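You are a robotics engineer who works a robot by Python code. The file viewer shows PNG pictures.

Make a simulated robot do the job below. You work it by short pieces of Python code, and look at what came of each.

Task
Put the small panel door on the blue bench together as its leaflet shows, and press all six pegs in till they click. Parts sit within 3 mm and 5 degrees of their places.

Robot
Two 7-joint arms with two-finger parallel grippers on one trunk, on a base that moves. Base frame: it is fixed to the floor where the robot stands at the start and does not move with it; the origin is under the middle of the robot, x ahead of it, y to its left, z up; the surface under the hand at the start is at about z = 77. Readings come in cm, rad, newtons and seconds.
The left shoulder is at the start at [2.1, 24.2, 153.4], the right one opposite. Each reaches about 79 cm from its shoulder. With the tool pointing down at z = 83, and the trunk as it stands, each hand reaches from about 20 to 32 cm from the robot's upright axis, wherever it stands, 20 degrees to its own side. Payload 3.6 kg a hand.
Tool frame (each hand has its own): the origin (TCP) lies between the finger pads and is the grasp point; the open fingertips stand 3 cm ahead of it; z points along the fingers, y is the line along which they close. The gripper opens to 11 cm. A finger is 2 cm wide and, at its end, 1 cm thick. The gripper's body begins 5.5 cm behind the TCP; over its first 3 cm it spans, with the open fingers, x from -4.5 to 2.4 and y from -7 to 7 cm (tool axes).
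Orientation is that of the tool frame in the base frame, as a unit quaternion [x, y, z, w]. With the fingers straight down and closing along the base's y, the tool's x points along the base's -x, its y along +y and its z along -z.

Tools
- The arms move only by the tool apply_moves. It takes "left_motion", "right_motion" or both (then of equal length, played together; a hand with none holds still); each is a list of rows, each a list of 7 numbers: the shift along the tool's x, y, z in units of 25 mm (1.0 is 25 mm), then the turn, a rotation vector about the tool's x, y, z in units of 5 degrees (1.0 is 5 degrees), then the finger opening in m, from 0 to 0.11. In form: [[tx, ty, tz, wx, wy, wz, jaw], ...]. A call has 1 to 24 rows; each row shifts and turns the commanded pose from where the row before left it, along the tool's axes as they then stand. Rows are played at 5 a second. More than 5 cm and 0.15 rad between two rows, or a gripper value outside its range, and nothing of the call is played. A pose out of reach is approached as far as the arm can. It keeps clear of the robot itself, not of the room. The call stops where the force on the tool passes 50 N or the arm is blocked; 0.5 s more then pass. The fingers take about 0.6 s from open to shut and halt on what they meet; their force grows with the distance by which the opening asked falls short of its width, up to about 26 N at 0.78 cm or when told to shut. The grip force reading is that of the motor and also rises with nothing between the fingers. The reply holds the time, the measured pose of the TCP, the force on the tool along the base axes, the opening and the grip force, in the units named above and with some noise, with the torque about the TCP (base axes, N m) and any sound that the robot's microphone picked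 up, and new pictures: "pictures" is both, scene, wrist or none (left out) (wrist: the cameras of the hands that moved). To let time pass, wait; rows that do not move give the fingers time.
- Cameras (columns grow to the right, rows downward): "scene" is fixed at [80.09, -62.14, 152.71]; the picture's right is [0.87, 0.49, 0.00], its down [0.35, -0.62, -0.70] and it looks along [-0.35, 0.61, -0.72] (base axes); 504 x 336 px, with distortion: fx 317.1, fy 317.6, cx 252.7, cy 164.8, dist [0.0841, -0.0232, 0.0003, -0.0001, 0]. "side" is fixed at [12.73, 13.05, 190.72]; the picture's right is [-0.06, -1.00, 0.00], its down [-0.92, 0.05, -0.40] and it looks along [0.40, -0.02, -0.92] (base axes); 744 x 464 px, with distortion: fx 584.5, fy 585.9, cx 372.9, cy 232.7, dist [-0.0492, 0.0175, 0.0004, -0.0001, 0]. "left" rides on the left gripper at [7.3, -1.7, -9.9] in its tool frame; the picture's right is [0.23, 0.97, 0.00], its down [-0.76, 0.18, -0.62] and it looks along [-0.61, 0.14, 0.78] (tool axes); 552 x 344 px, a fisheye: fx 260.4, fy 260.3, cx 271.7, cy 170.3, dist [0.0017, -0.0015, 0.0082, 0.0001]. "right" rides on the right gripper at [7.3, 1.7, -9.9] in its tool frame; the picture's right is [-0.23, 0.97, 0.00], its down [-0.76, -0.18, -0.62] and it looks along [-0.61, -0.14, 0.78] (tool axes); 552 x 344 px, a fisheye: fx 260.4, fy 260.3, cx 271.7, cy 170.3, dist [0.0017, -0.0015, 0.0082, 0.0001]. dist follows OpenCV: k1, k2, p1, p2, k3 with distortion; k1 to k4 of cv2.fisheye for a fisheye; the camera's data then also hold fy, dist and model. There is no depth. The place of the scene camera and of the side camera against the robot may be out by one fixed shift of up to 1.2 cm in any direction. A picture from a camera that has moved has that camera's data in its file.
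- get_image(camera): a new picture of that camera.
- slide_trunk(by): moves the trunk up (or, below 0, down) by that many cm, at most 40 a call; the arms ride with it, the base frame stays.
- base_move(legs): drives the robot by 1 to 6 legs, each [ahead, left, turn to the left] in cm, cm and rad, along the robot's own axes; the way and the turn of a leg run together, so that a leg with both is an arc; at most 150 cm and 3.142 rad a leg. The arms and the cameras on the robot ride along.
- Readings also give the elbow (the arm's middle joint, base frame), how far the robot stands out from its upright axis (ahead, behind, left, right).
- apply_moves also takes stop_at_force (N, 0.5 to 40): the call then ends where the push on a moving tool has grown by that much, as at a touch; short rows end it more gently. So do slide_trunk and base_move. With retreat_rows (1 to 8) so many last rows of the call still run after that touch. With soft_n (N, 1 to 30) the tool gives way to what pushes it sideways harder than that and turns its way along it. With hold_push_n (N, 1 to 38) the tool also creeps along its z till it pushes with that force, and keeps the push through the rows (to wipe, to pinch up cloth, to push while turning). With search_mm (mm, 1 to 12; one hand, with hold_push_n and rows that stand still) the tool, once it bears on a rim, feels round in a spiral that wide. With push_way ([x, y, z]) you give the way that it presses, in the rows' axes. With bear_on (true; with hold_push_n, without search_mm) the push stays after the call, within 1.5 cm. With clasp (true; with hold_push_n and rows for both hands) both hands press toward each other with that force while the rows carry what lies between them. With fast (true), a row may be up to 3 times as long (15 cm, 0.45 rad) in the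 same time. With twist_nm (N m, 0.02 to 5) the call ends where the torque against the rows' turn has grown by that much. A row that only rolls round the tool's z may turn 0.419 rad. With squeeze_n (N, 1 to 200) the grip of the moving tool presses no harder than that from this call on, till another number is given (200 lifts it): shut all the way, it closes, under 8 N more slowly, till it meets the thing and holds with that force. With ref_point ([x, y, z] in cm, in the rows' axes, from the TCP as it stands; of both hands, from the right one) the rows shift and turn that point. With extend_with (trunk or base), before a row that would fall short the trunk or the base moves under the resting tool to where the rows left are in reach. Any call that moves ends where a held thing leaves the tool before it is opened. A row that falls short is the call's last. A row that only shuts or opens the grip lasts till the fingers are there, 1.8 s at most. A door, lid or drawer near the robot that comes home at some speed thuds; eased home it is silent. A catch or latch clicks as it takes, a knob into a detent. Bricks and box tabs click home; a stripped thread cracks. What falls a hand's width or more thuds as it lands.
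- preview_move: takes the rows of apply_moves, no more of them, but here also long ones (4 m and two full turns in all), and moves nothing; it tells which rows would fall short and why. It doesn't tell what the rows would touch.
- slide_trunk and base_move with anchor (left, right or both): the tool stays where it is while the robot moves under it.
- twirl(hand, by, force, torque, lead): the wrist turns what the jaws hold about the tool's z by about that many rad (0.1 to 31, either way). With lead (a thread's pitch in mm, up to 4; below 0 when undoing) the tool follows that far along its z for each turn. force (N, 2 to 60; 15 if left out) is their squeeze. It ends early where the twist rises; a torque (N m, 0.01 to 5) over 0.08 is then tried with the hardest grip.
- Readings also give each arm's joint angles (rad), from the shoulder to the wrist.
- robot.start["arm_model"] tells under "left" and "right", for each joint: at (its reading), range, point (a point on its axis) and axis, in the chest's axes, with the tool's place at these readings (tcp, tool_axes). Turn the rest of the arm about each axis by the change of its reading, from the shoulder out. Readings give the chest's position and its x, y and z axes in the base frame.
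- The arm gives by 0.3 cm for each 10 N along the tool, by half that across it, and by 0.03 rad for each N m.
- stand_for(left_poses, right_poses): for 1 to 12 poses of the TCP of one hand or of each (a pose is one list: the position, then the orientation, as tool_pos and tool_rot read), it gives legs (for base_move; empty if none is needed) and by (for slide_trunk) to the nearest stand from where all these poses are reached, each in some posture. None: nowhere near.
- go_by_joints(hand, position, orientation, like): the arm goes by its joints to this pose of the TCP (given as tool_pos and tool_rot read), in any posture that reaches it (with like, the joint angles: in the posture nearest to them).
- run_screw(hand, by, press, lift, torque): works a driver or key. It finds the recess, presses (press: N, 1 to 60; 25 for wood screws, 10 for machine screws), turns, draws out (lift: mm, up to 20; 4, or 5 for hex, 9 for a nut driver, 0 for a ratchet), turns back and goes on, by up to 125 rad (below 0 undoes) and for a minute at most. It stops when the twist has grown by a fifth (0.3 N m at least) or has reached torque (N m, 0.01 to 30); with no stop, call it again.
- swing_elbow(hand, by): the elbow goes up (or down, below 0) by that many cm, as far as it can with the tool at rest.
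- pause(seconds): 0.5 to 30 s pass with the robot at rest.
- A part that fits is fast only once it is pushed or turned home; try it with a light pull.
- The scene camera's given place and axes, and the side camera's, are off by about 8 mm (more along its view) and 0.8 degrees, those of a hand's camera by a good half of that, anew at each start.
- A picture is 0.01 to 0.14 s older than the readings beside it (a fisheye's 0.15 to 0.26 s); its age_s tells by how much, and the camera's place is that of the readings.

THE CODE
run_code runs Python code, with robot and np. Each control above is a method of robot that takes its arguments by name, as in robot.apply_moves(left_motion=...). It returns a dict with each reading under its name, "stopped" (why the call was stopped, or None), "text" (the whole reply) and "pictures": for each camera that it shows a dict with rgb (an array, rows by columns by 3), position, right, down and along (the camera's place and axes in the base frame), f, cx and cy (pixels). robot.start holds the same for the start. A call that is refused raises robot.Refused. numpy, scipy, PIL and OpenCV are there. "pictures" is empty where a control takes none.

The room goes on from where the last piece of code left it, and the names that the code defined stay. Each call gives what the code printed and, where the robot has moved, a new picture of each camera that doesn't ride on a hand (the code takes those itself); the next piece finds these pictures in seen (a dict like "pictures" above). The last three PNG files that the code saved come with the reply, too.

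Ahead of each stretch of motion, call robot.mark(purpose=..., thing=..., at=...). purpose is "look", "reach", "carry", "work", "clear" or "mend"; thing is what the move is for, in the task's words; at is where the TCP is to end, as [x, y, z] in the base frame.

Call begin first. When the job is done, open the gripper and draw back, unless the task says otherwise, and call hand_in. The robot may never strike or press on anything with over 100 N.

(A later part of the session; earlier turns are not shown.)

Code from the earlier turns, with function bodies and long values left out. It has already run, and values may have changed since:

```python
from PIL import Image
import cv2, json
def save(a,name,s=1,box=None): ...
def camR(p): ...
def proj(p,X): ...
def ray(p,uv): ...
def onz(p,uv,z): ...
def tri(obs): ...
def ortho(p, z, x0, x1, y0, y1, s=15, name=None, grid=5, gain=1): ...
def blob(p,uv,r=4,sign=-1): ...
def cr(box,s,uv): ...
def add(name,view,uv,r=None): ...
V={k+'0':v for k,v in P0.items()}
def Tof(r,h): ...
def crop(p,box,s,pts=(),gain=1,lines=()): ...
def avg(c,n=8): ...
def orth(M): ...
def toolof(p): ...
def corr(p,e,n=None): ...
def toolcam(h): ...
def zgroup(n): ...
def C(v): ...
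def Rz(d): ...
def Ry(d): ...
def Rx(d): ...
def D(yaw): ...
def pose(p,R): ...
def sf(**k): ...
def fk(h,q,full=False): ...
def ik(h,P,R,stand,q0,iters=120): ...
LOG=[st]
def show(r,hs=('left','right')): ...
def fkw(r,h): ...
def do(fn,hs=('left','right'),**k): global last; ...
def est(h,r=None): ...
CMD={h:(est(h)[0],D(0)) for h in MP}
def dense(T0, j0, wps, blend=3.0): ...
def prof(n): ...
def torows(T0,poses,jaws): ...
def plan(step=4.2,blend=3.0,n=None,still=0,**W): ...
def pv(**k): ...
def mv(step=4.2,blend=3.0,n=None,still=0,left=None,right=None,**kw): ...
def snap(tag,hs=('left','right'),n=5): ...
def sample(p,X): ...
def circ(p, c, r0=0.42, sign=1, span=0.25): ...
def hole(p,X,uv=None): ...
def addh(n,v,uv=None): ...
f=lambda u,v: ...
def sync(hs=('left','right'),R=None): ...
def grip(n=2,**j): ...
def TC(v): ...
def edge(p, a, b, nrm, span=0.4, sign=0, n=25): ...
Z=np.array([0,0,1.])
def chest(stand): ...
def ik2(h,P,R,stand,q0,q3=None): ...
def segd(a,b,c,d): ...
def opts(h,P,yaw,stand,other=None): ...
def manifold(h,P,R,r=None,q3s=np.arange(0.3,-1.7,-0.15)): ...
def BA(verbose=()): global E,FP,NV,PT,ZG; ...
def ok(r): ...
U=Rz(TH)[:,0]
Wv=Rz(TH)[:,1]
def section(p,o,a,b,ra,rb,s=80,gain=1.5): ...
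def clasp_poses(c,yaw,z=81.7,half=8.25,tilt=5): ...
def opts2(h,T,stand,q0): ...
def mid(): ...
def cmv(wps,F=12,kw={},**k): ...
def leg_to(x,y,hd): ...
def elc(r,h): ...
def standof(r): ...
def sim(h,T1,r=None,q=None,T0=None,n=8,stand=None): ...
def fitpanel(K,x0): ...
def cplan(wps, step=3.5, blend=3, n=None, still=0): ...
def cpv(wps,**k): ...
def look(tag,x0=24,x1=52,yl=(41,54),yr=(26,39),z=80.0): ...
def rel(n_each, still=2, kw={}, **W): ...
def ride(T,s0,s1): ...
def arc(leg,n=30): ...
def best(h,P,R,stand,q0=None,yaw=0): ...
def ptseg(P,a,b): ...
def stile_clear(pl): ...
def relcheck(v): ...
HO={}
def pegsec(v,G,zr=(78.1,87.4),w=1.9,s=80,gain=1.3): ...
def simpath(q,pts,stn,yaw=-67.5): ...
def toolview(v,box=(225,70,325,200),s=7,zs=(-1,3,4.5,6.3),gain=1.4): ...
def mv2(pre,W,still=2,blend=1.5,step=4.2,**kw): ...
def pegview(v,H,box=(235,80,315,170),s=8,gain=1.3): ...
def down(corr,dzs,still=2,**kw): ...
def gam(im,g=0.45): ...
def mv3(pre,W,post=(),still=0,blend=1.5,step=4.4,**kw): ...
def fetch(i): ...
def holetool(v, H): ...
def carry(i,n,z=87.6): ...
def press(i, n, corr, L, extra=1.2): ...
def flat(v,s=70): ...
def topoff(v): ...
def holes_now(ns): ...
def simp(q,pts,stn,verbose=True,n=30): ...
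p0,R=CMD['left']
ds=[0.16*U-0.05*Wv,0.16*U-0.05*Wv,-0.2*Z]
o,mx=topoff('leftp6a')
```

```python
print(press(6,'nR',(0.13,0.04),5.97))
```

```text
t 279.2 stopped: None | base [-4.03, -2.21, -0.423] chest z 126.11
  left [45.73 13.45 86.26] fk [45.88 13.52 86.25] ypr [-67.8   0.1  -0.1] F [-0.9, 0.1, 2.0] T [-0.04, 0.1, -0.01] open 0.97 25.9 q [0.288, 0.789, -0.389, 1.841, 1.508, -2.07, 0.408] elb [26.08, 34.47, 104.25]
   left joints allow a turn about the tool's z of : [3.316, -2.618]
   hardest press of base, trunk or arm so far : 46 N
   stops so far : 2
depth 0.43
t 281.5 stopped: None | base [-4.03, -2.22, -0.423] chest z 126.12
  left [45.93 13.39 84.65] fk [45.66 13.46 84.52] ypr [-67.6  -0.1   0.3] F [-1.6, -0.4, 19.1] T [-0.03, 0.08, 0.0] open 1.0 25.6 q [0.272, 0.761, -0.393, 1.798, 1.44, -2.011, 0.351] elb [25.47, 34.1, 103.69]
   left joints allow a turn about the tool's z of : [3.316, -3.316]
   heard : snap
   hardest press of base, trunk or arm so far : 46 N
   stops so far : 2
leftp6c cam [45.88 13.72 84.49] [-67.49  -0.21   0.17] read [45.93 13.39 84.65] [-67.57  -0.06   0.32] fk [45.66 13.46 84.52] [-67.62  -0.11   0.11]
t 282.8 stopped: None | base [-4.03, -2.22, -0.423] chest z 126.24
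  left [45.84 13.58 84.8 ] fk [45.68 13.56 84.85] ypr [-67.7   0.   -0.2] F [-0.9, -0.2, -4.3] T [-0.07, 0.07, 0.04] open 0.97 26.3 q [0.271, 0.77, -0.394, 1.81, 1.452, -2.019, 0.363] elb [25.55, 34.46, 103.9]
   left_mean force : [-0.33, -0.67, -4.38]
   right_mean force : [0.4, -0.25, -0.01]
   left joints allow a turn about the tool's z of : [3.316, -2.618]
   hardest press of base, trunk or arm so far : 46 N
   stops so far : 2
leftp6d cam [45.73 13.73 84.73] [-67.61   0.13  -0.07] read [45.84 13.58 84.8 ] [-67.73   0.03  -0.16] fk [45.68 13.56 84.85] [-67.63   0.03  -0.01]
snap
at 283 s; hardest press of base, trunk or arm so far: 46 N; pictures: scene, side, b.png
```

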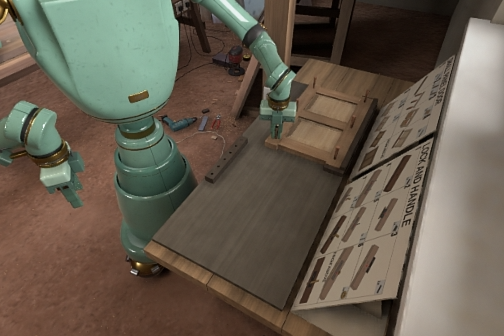

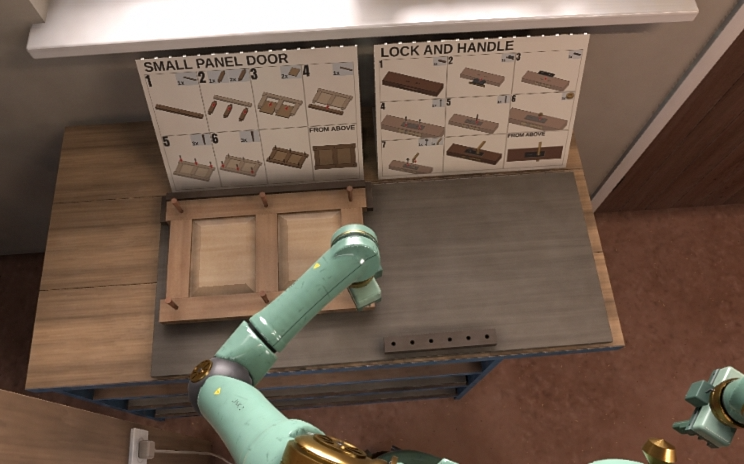

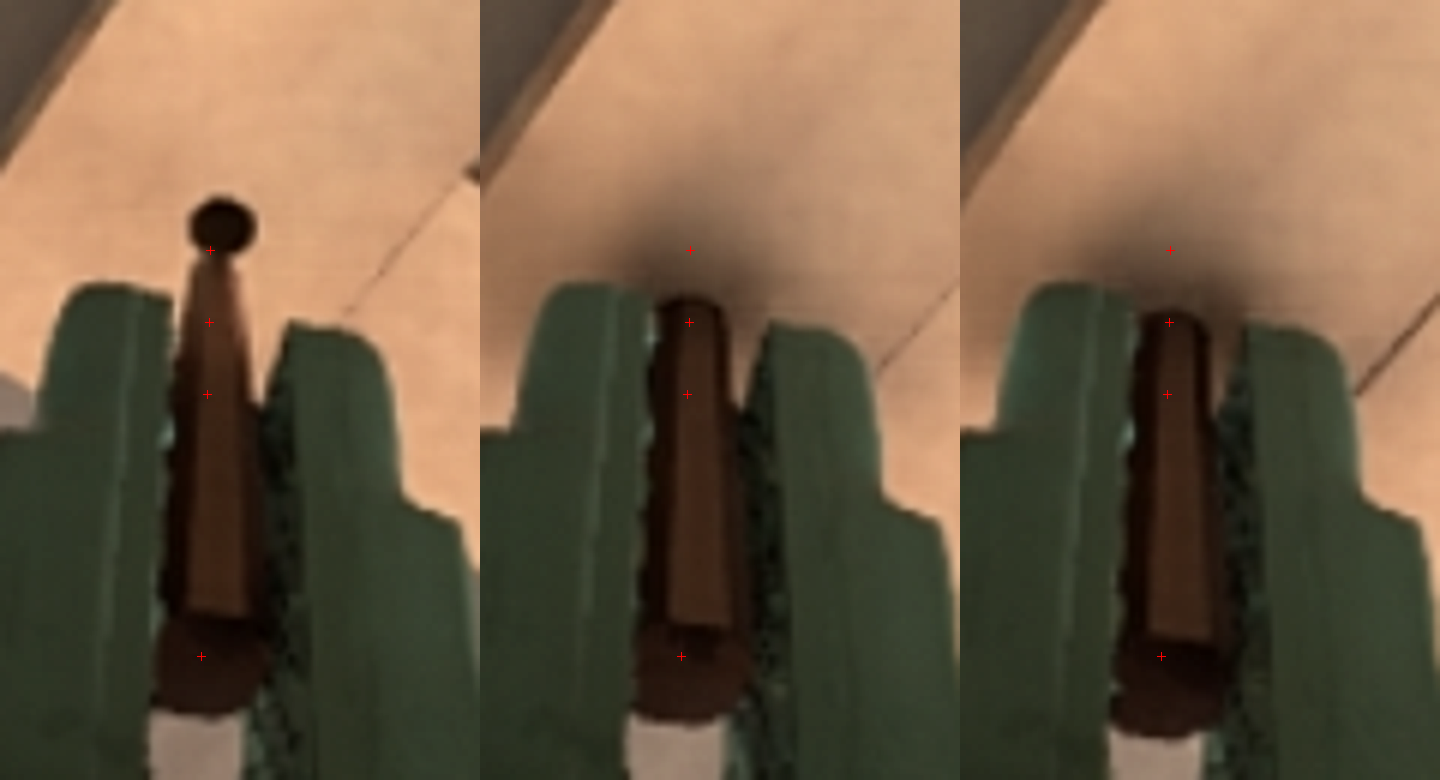

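```python
p0,R=CMD['left']; ds=[0.14*U-0.05*Z,-0.17*Z]
r=do('apply_moves',hs=('left',),left_motion=[[*map(float,R.T@d/2.5),0,0,0,0] for d in ds]+[[0]*7],stop_at_force=9)
CMD['left']=(p0+np.sum(ds,0),R)
robot.mark(purpose='clear',thing='sixth peg',at=[34,-2,94])
r=grip(1,left=3.5)
r=mv3([1.2,2.0,1.8],[((34,-2,94),None,6.0)],still=1)
V['sideF']=avg('side',24); V['sceneF']=avg('scene',24)
Image.fromarray(crop(V['sideF'],(145,175,395,335),6)).save('a.png')
Image.fromarray(crop(V['sceneF'],(255,65,390,185),9,gain=1.5)).save('b.png')
Image.fromarray(ortho(C('sideF'),80.72,41,73,8,55,30,None,grid=0,gain=1.2)).save('c.png')
```

```text
t 283.6 stopped: None | base [-4.03, -2.22, -0.423] chest z 126.18
  left [45.86 13.45 84.7 ] fk [45.83 13.56 84.69] ypr [-67.7   0.   -0.2] F [-3.7, -0.5, -1.6] T [-0.05, 0.1, -0.01] open 0.97 26.3 q [0.276, 0.768, -0.396, 1.799, 1.452, -2.016, 0.356] elb [25.78, 34.2, 103.47]
   left joints allow a turn about the tool's z of : [3.316, -3.316]
   hardest press of base, trunk or arm so far : 46 N
   stops so far : 2
t 284.2 stopped: None | base [-4.03, -2.21, -0.423] chest z 126.17
  left [45.86 13.47 84.6 ] fk [45.83 13.52 84.61] ypr [-67.6   0.3   0.2] F [0.6, -0.2, 1.0] T [-0.03, 0.01, 0.03] open 3.48 0.1 q [0.274, 0.766, -0.398, 1.803, 1.442, -2.016, 0.36] elb [25.78, 34.2, 103.47]
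   left_mean force : [-1.23, -0.13, -0.29]
   right_mean force : [0.6, -0.04, 0.13]
   left joints allow a turn about the tool's z of : [3.316, -3.316]
   hardest press of base, trunk or arm so far : 46 N
   stops so far : 2
t 287.0 stopped: None | base [-4.03, -2.21, -0.423] chest z 126.16
  left [34.11 -2.15 94.21] fk [34.   -2.06 94.28] ypr [-67.4   0.2   0.3] F [-0.3, -0.2, 0.6] T [0.03, -0.04, 0.0] open 6.04 0.1 q [0.716, 0.616, -0.956, 2.169, 1.881, -2.475, 1.405] elb [32.96, 25.65, 105.06]
   left joints allow a turn about the tool's z of : [4.538, -1.745]
   hardest press of base, trunk or arm so far : 46 N
   stops so far : 2
    cmd [34. -2. 94.]
at 287 s; hardest press of base, trunk or arm so far: 46 N; pictures: scene, side, a.png, b.png, c.png
```

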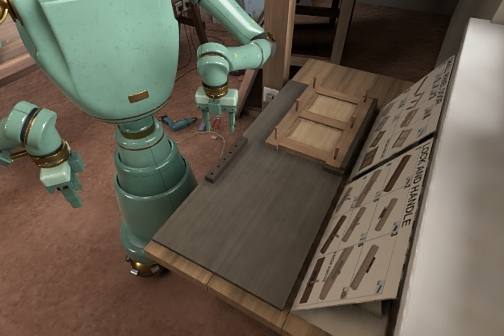

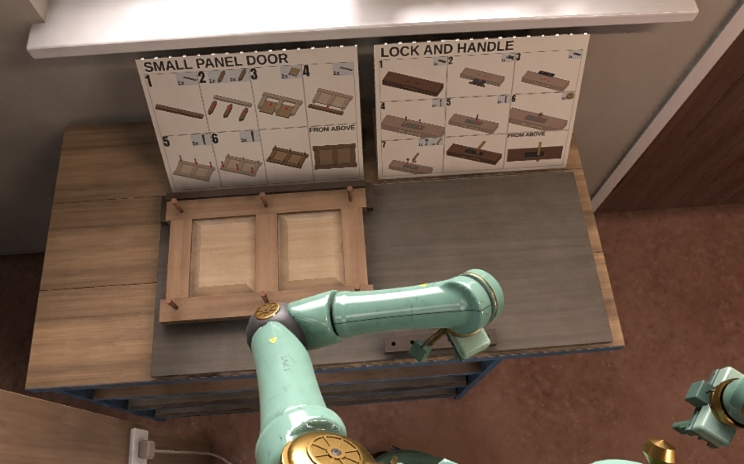

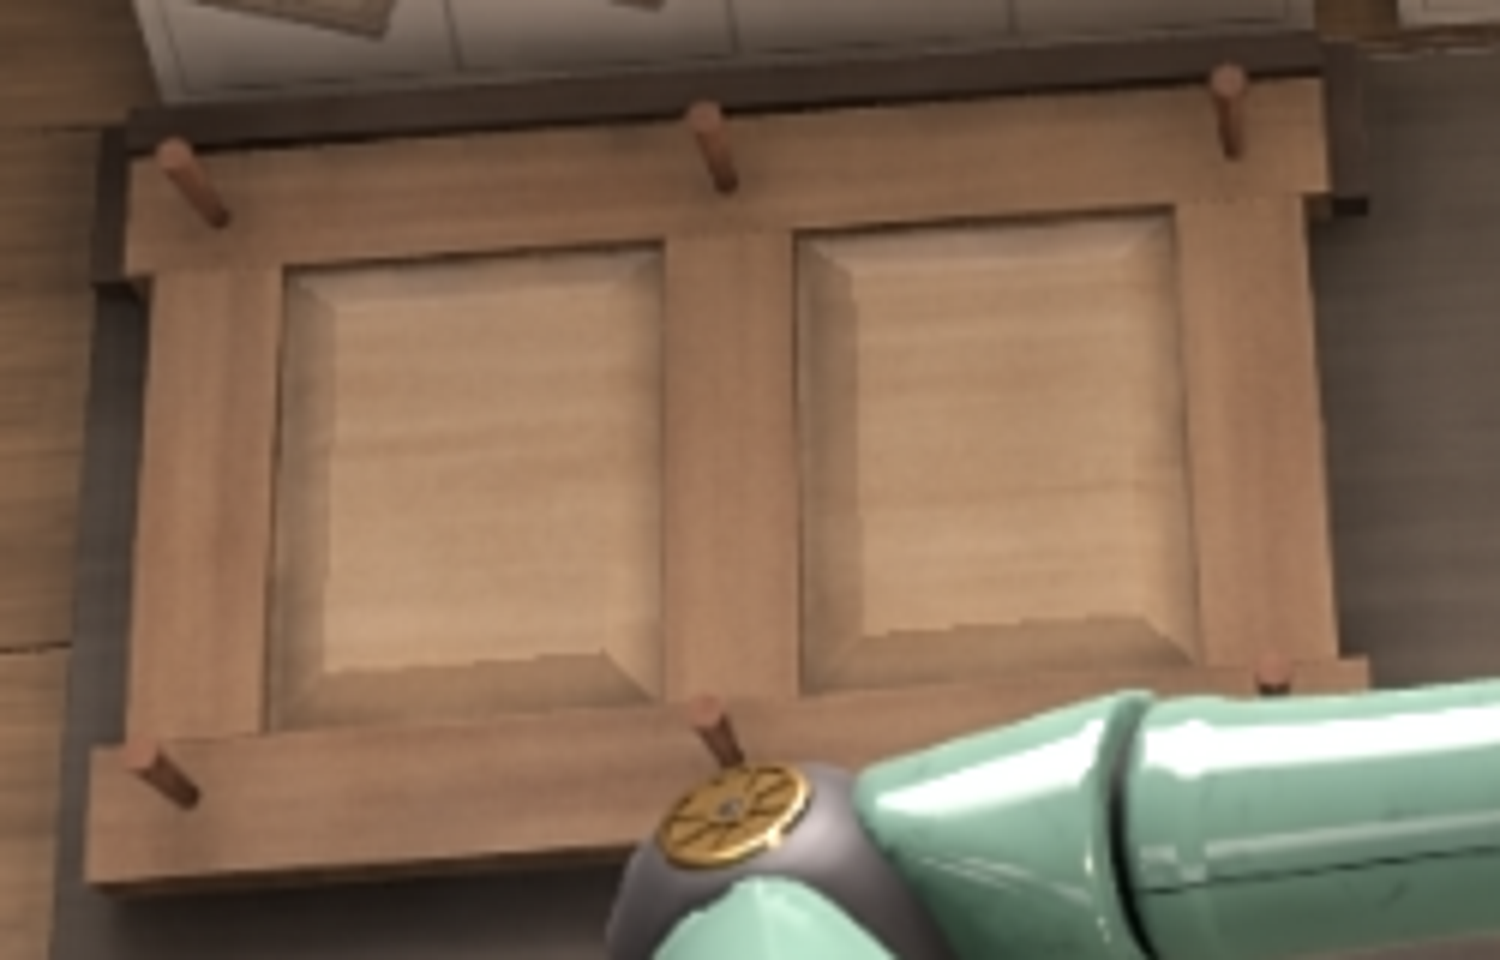

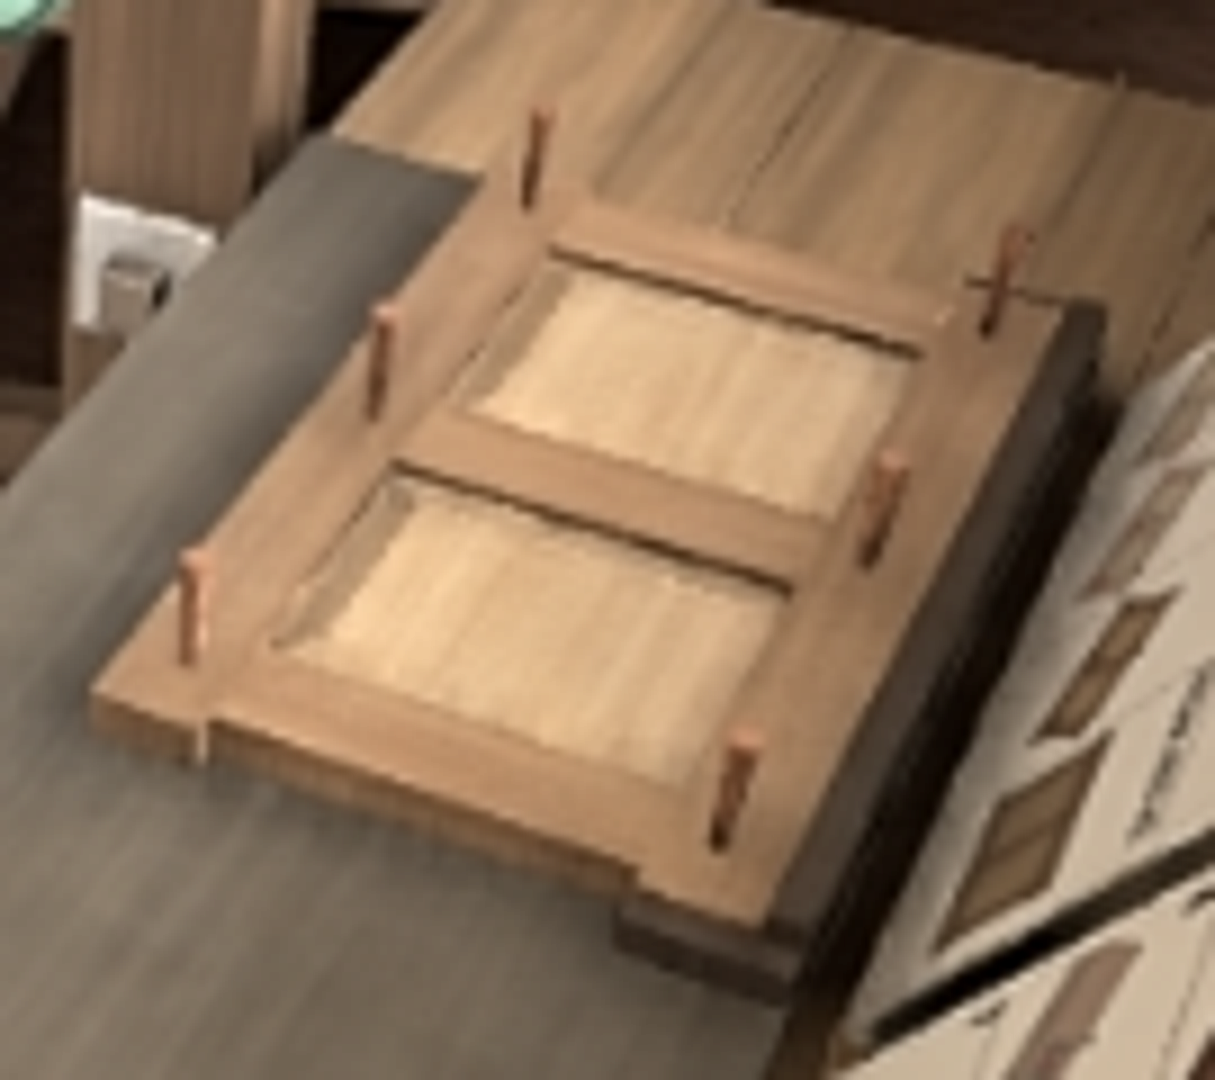

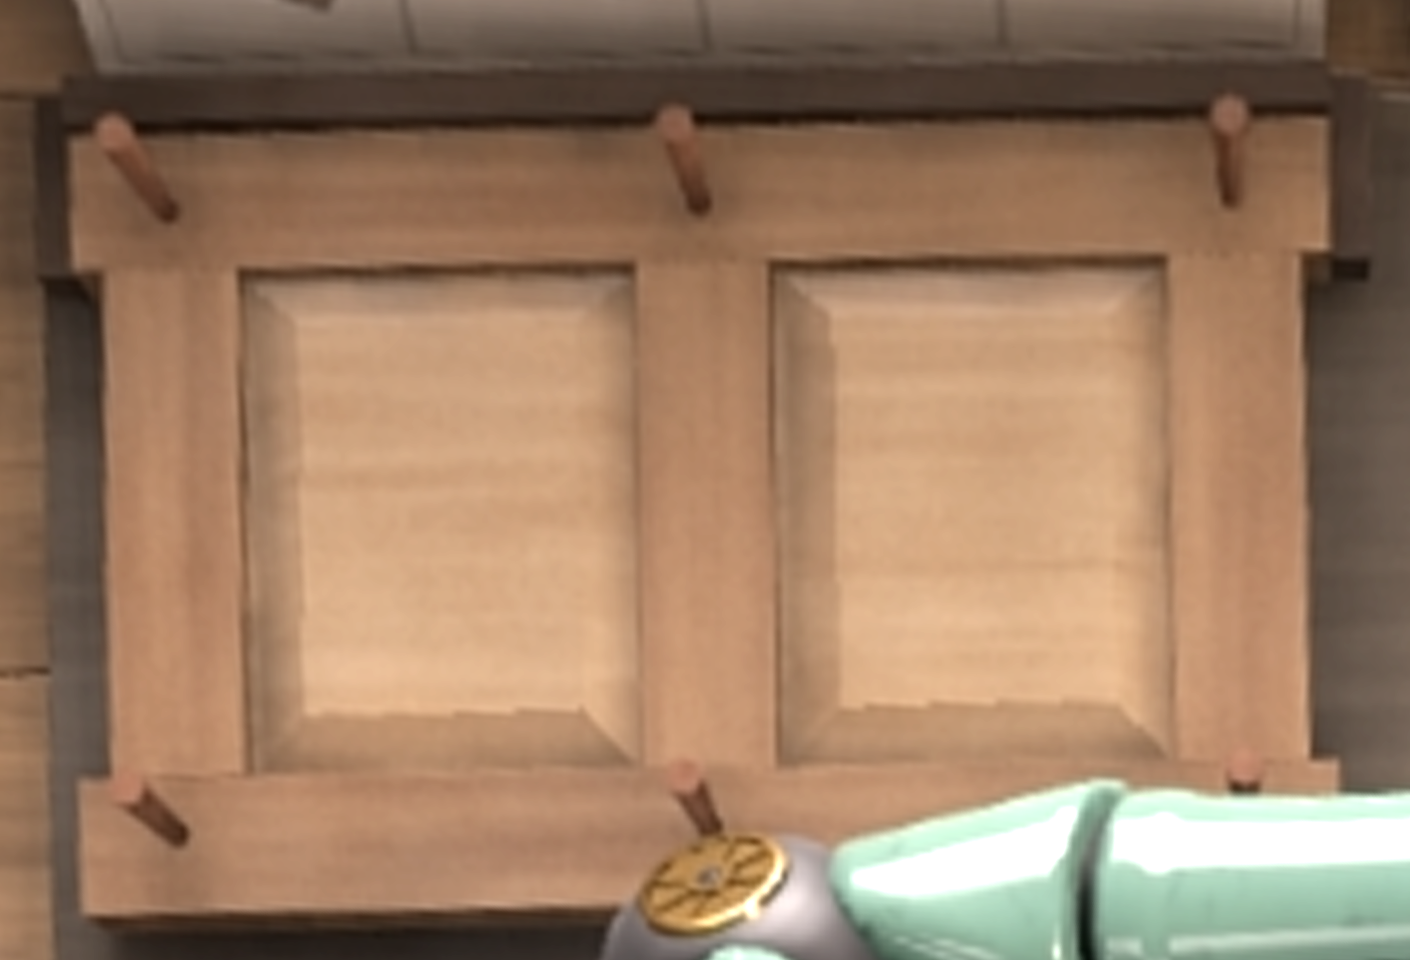

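```python
S={'tL':(175,153),'tM':(706,116),'tR':(1229,80),'nL':(139,752),'nM':(709,711),'nR':(1272,667)}
Sc={'tL':(1018,236),'tM':(893,461),'tR':(746,738),'nL':(541,112),'nM':(385,312),'nR':(195,557)}
HO['nR']=HO['nR0']; HO['nM']=(HO['nL']+HO['nR'])/2
for n in S:
    a=(np.array(S[n])+0.5)/6-0.5+[145,175]; b=(np.array(Sc[n])+0.5)/9-0.5+[255,65]
    X,e=tri([(C('sideF'),a),(C('sceneF'),b)]); d=X-HO[n]
    print(n,X.round(2),'stands out %.2f  lean %.1f deg'%(d[2],np.degrees(np.hypot(*d[:2])/d[2])),e)
print([ (r['time'],r['heard']) for r in LOG if r.get('heard')])
print([ (r['time'],k) for r in LOG for k in r if 'leant' in k or 'press' in k and 'hardest' not in k])
Image.fromarray(np.vstack([np.hstack([V['side0']['rgb'],V['sideF']['rgb']]),np.hstack([cv2.resize(V[v]['rgb'],(744,496)) for v in ('scene0','sceneF')])])).save('a.png')
```

```text
tL [66.   49.38 85.57] stands out 4.85  lean 0.8 deg [array([0.3, 0.6]), array([ 0.3, -0.2])]
tM [66.18 31.47 85.9 ] stands out 5.18  lean 1.3 deg [array([0.1, 0.2]), array([ 0.2, -0.1])]
tR [66.5 13.9 85.9] stands out 5.18  lean 0.9 deg [array([0.1, 0.1]), array([ 0.1, -0. ])]
nL [45.11 49.   85.68] stands out 4.96  lean 0.9 deg [array([0.4, 0.6]), array([ 0.3, -0.1])]
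nM [45.43 31.13 85.97] stands out 5.25  lean 1.2 deg [array([0.1, 0.1]), array([ 0., -0.])]
nR [45.76 13.44 85.99] stands out 5.27  lean 0.5 deg [array([0.3, 0.3]), array([ 0.2, -0.1])]
[(200.9, 'snap'), (215.7, 'snap'), (230.7, 'snap'), (251.6, 'snap'), (267.1, 'snap'), (281.5, 'snap')]
[(75.8, 'the right upper arm leant on something, up to 50 N'), (76.8, 'the right upper arm leant on something, up to 31 N'), (241.8, 'the left forearm leant on something, up to 38 N')]
at 287 s; hardest press of base, trunk or arm so far: 46 N; pictures: a.png
```

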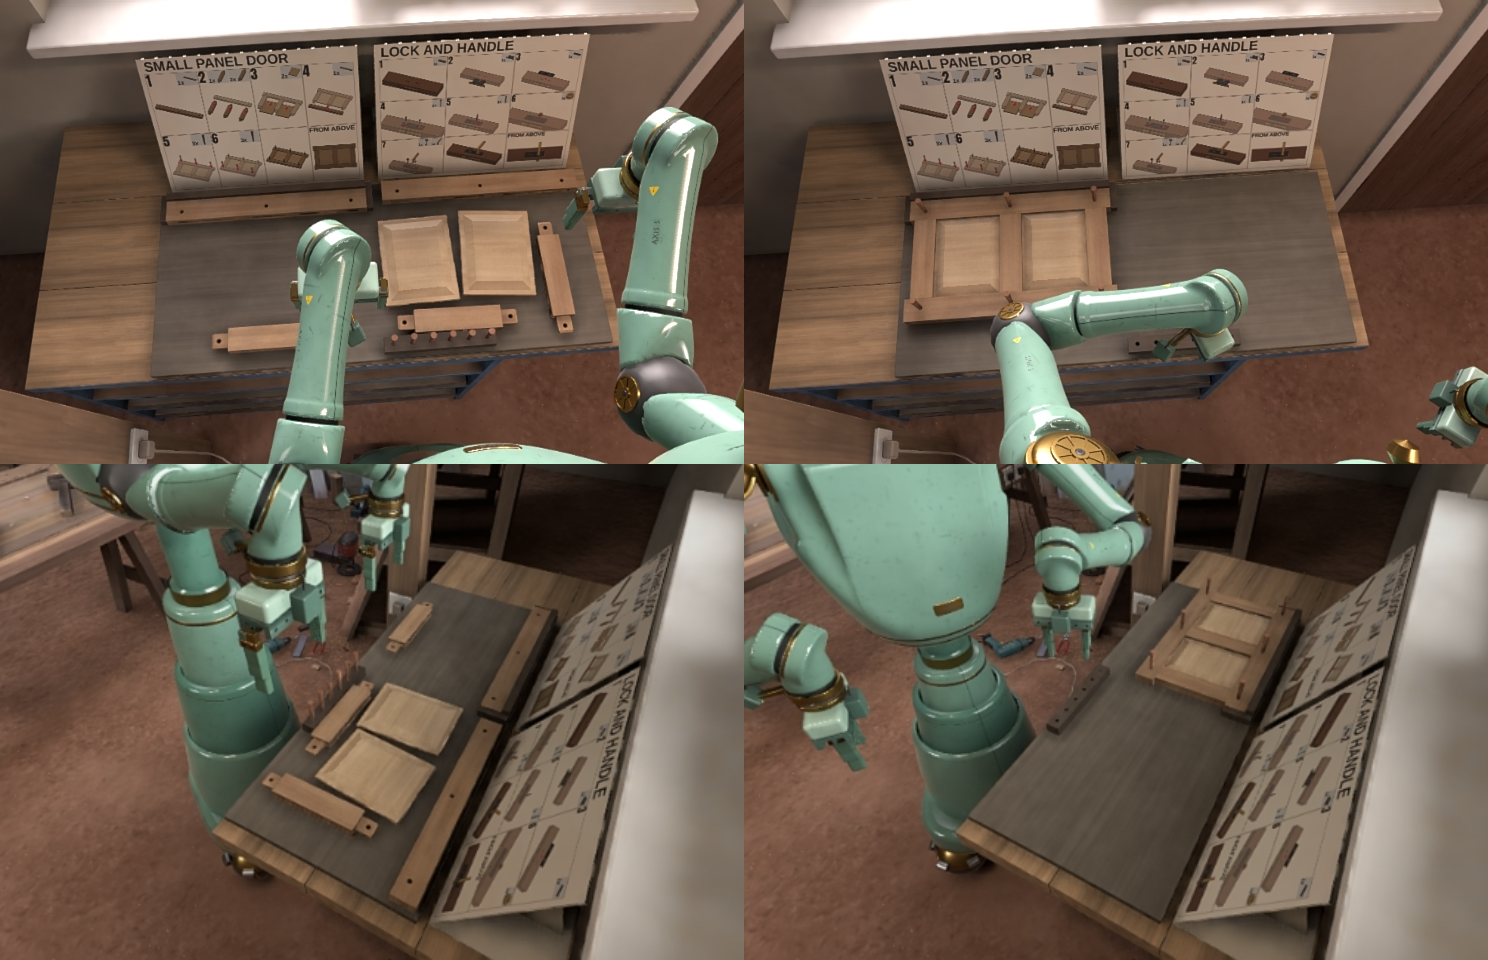

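Request:
hand_in()

```text
Handed in.
```

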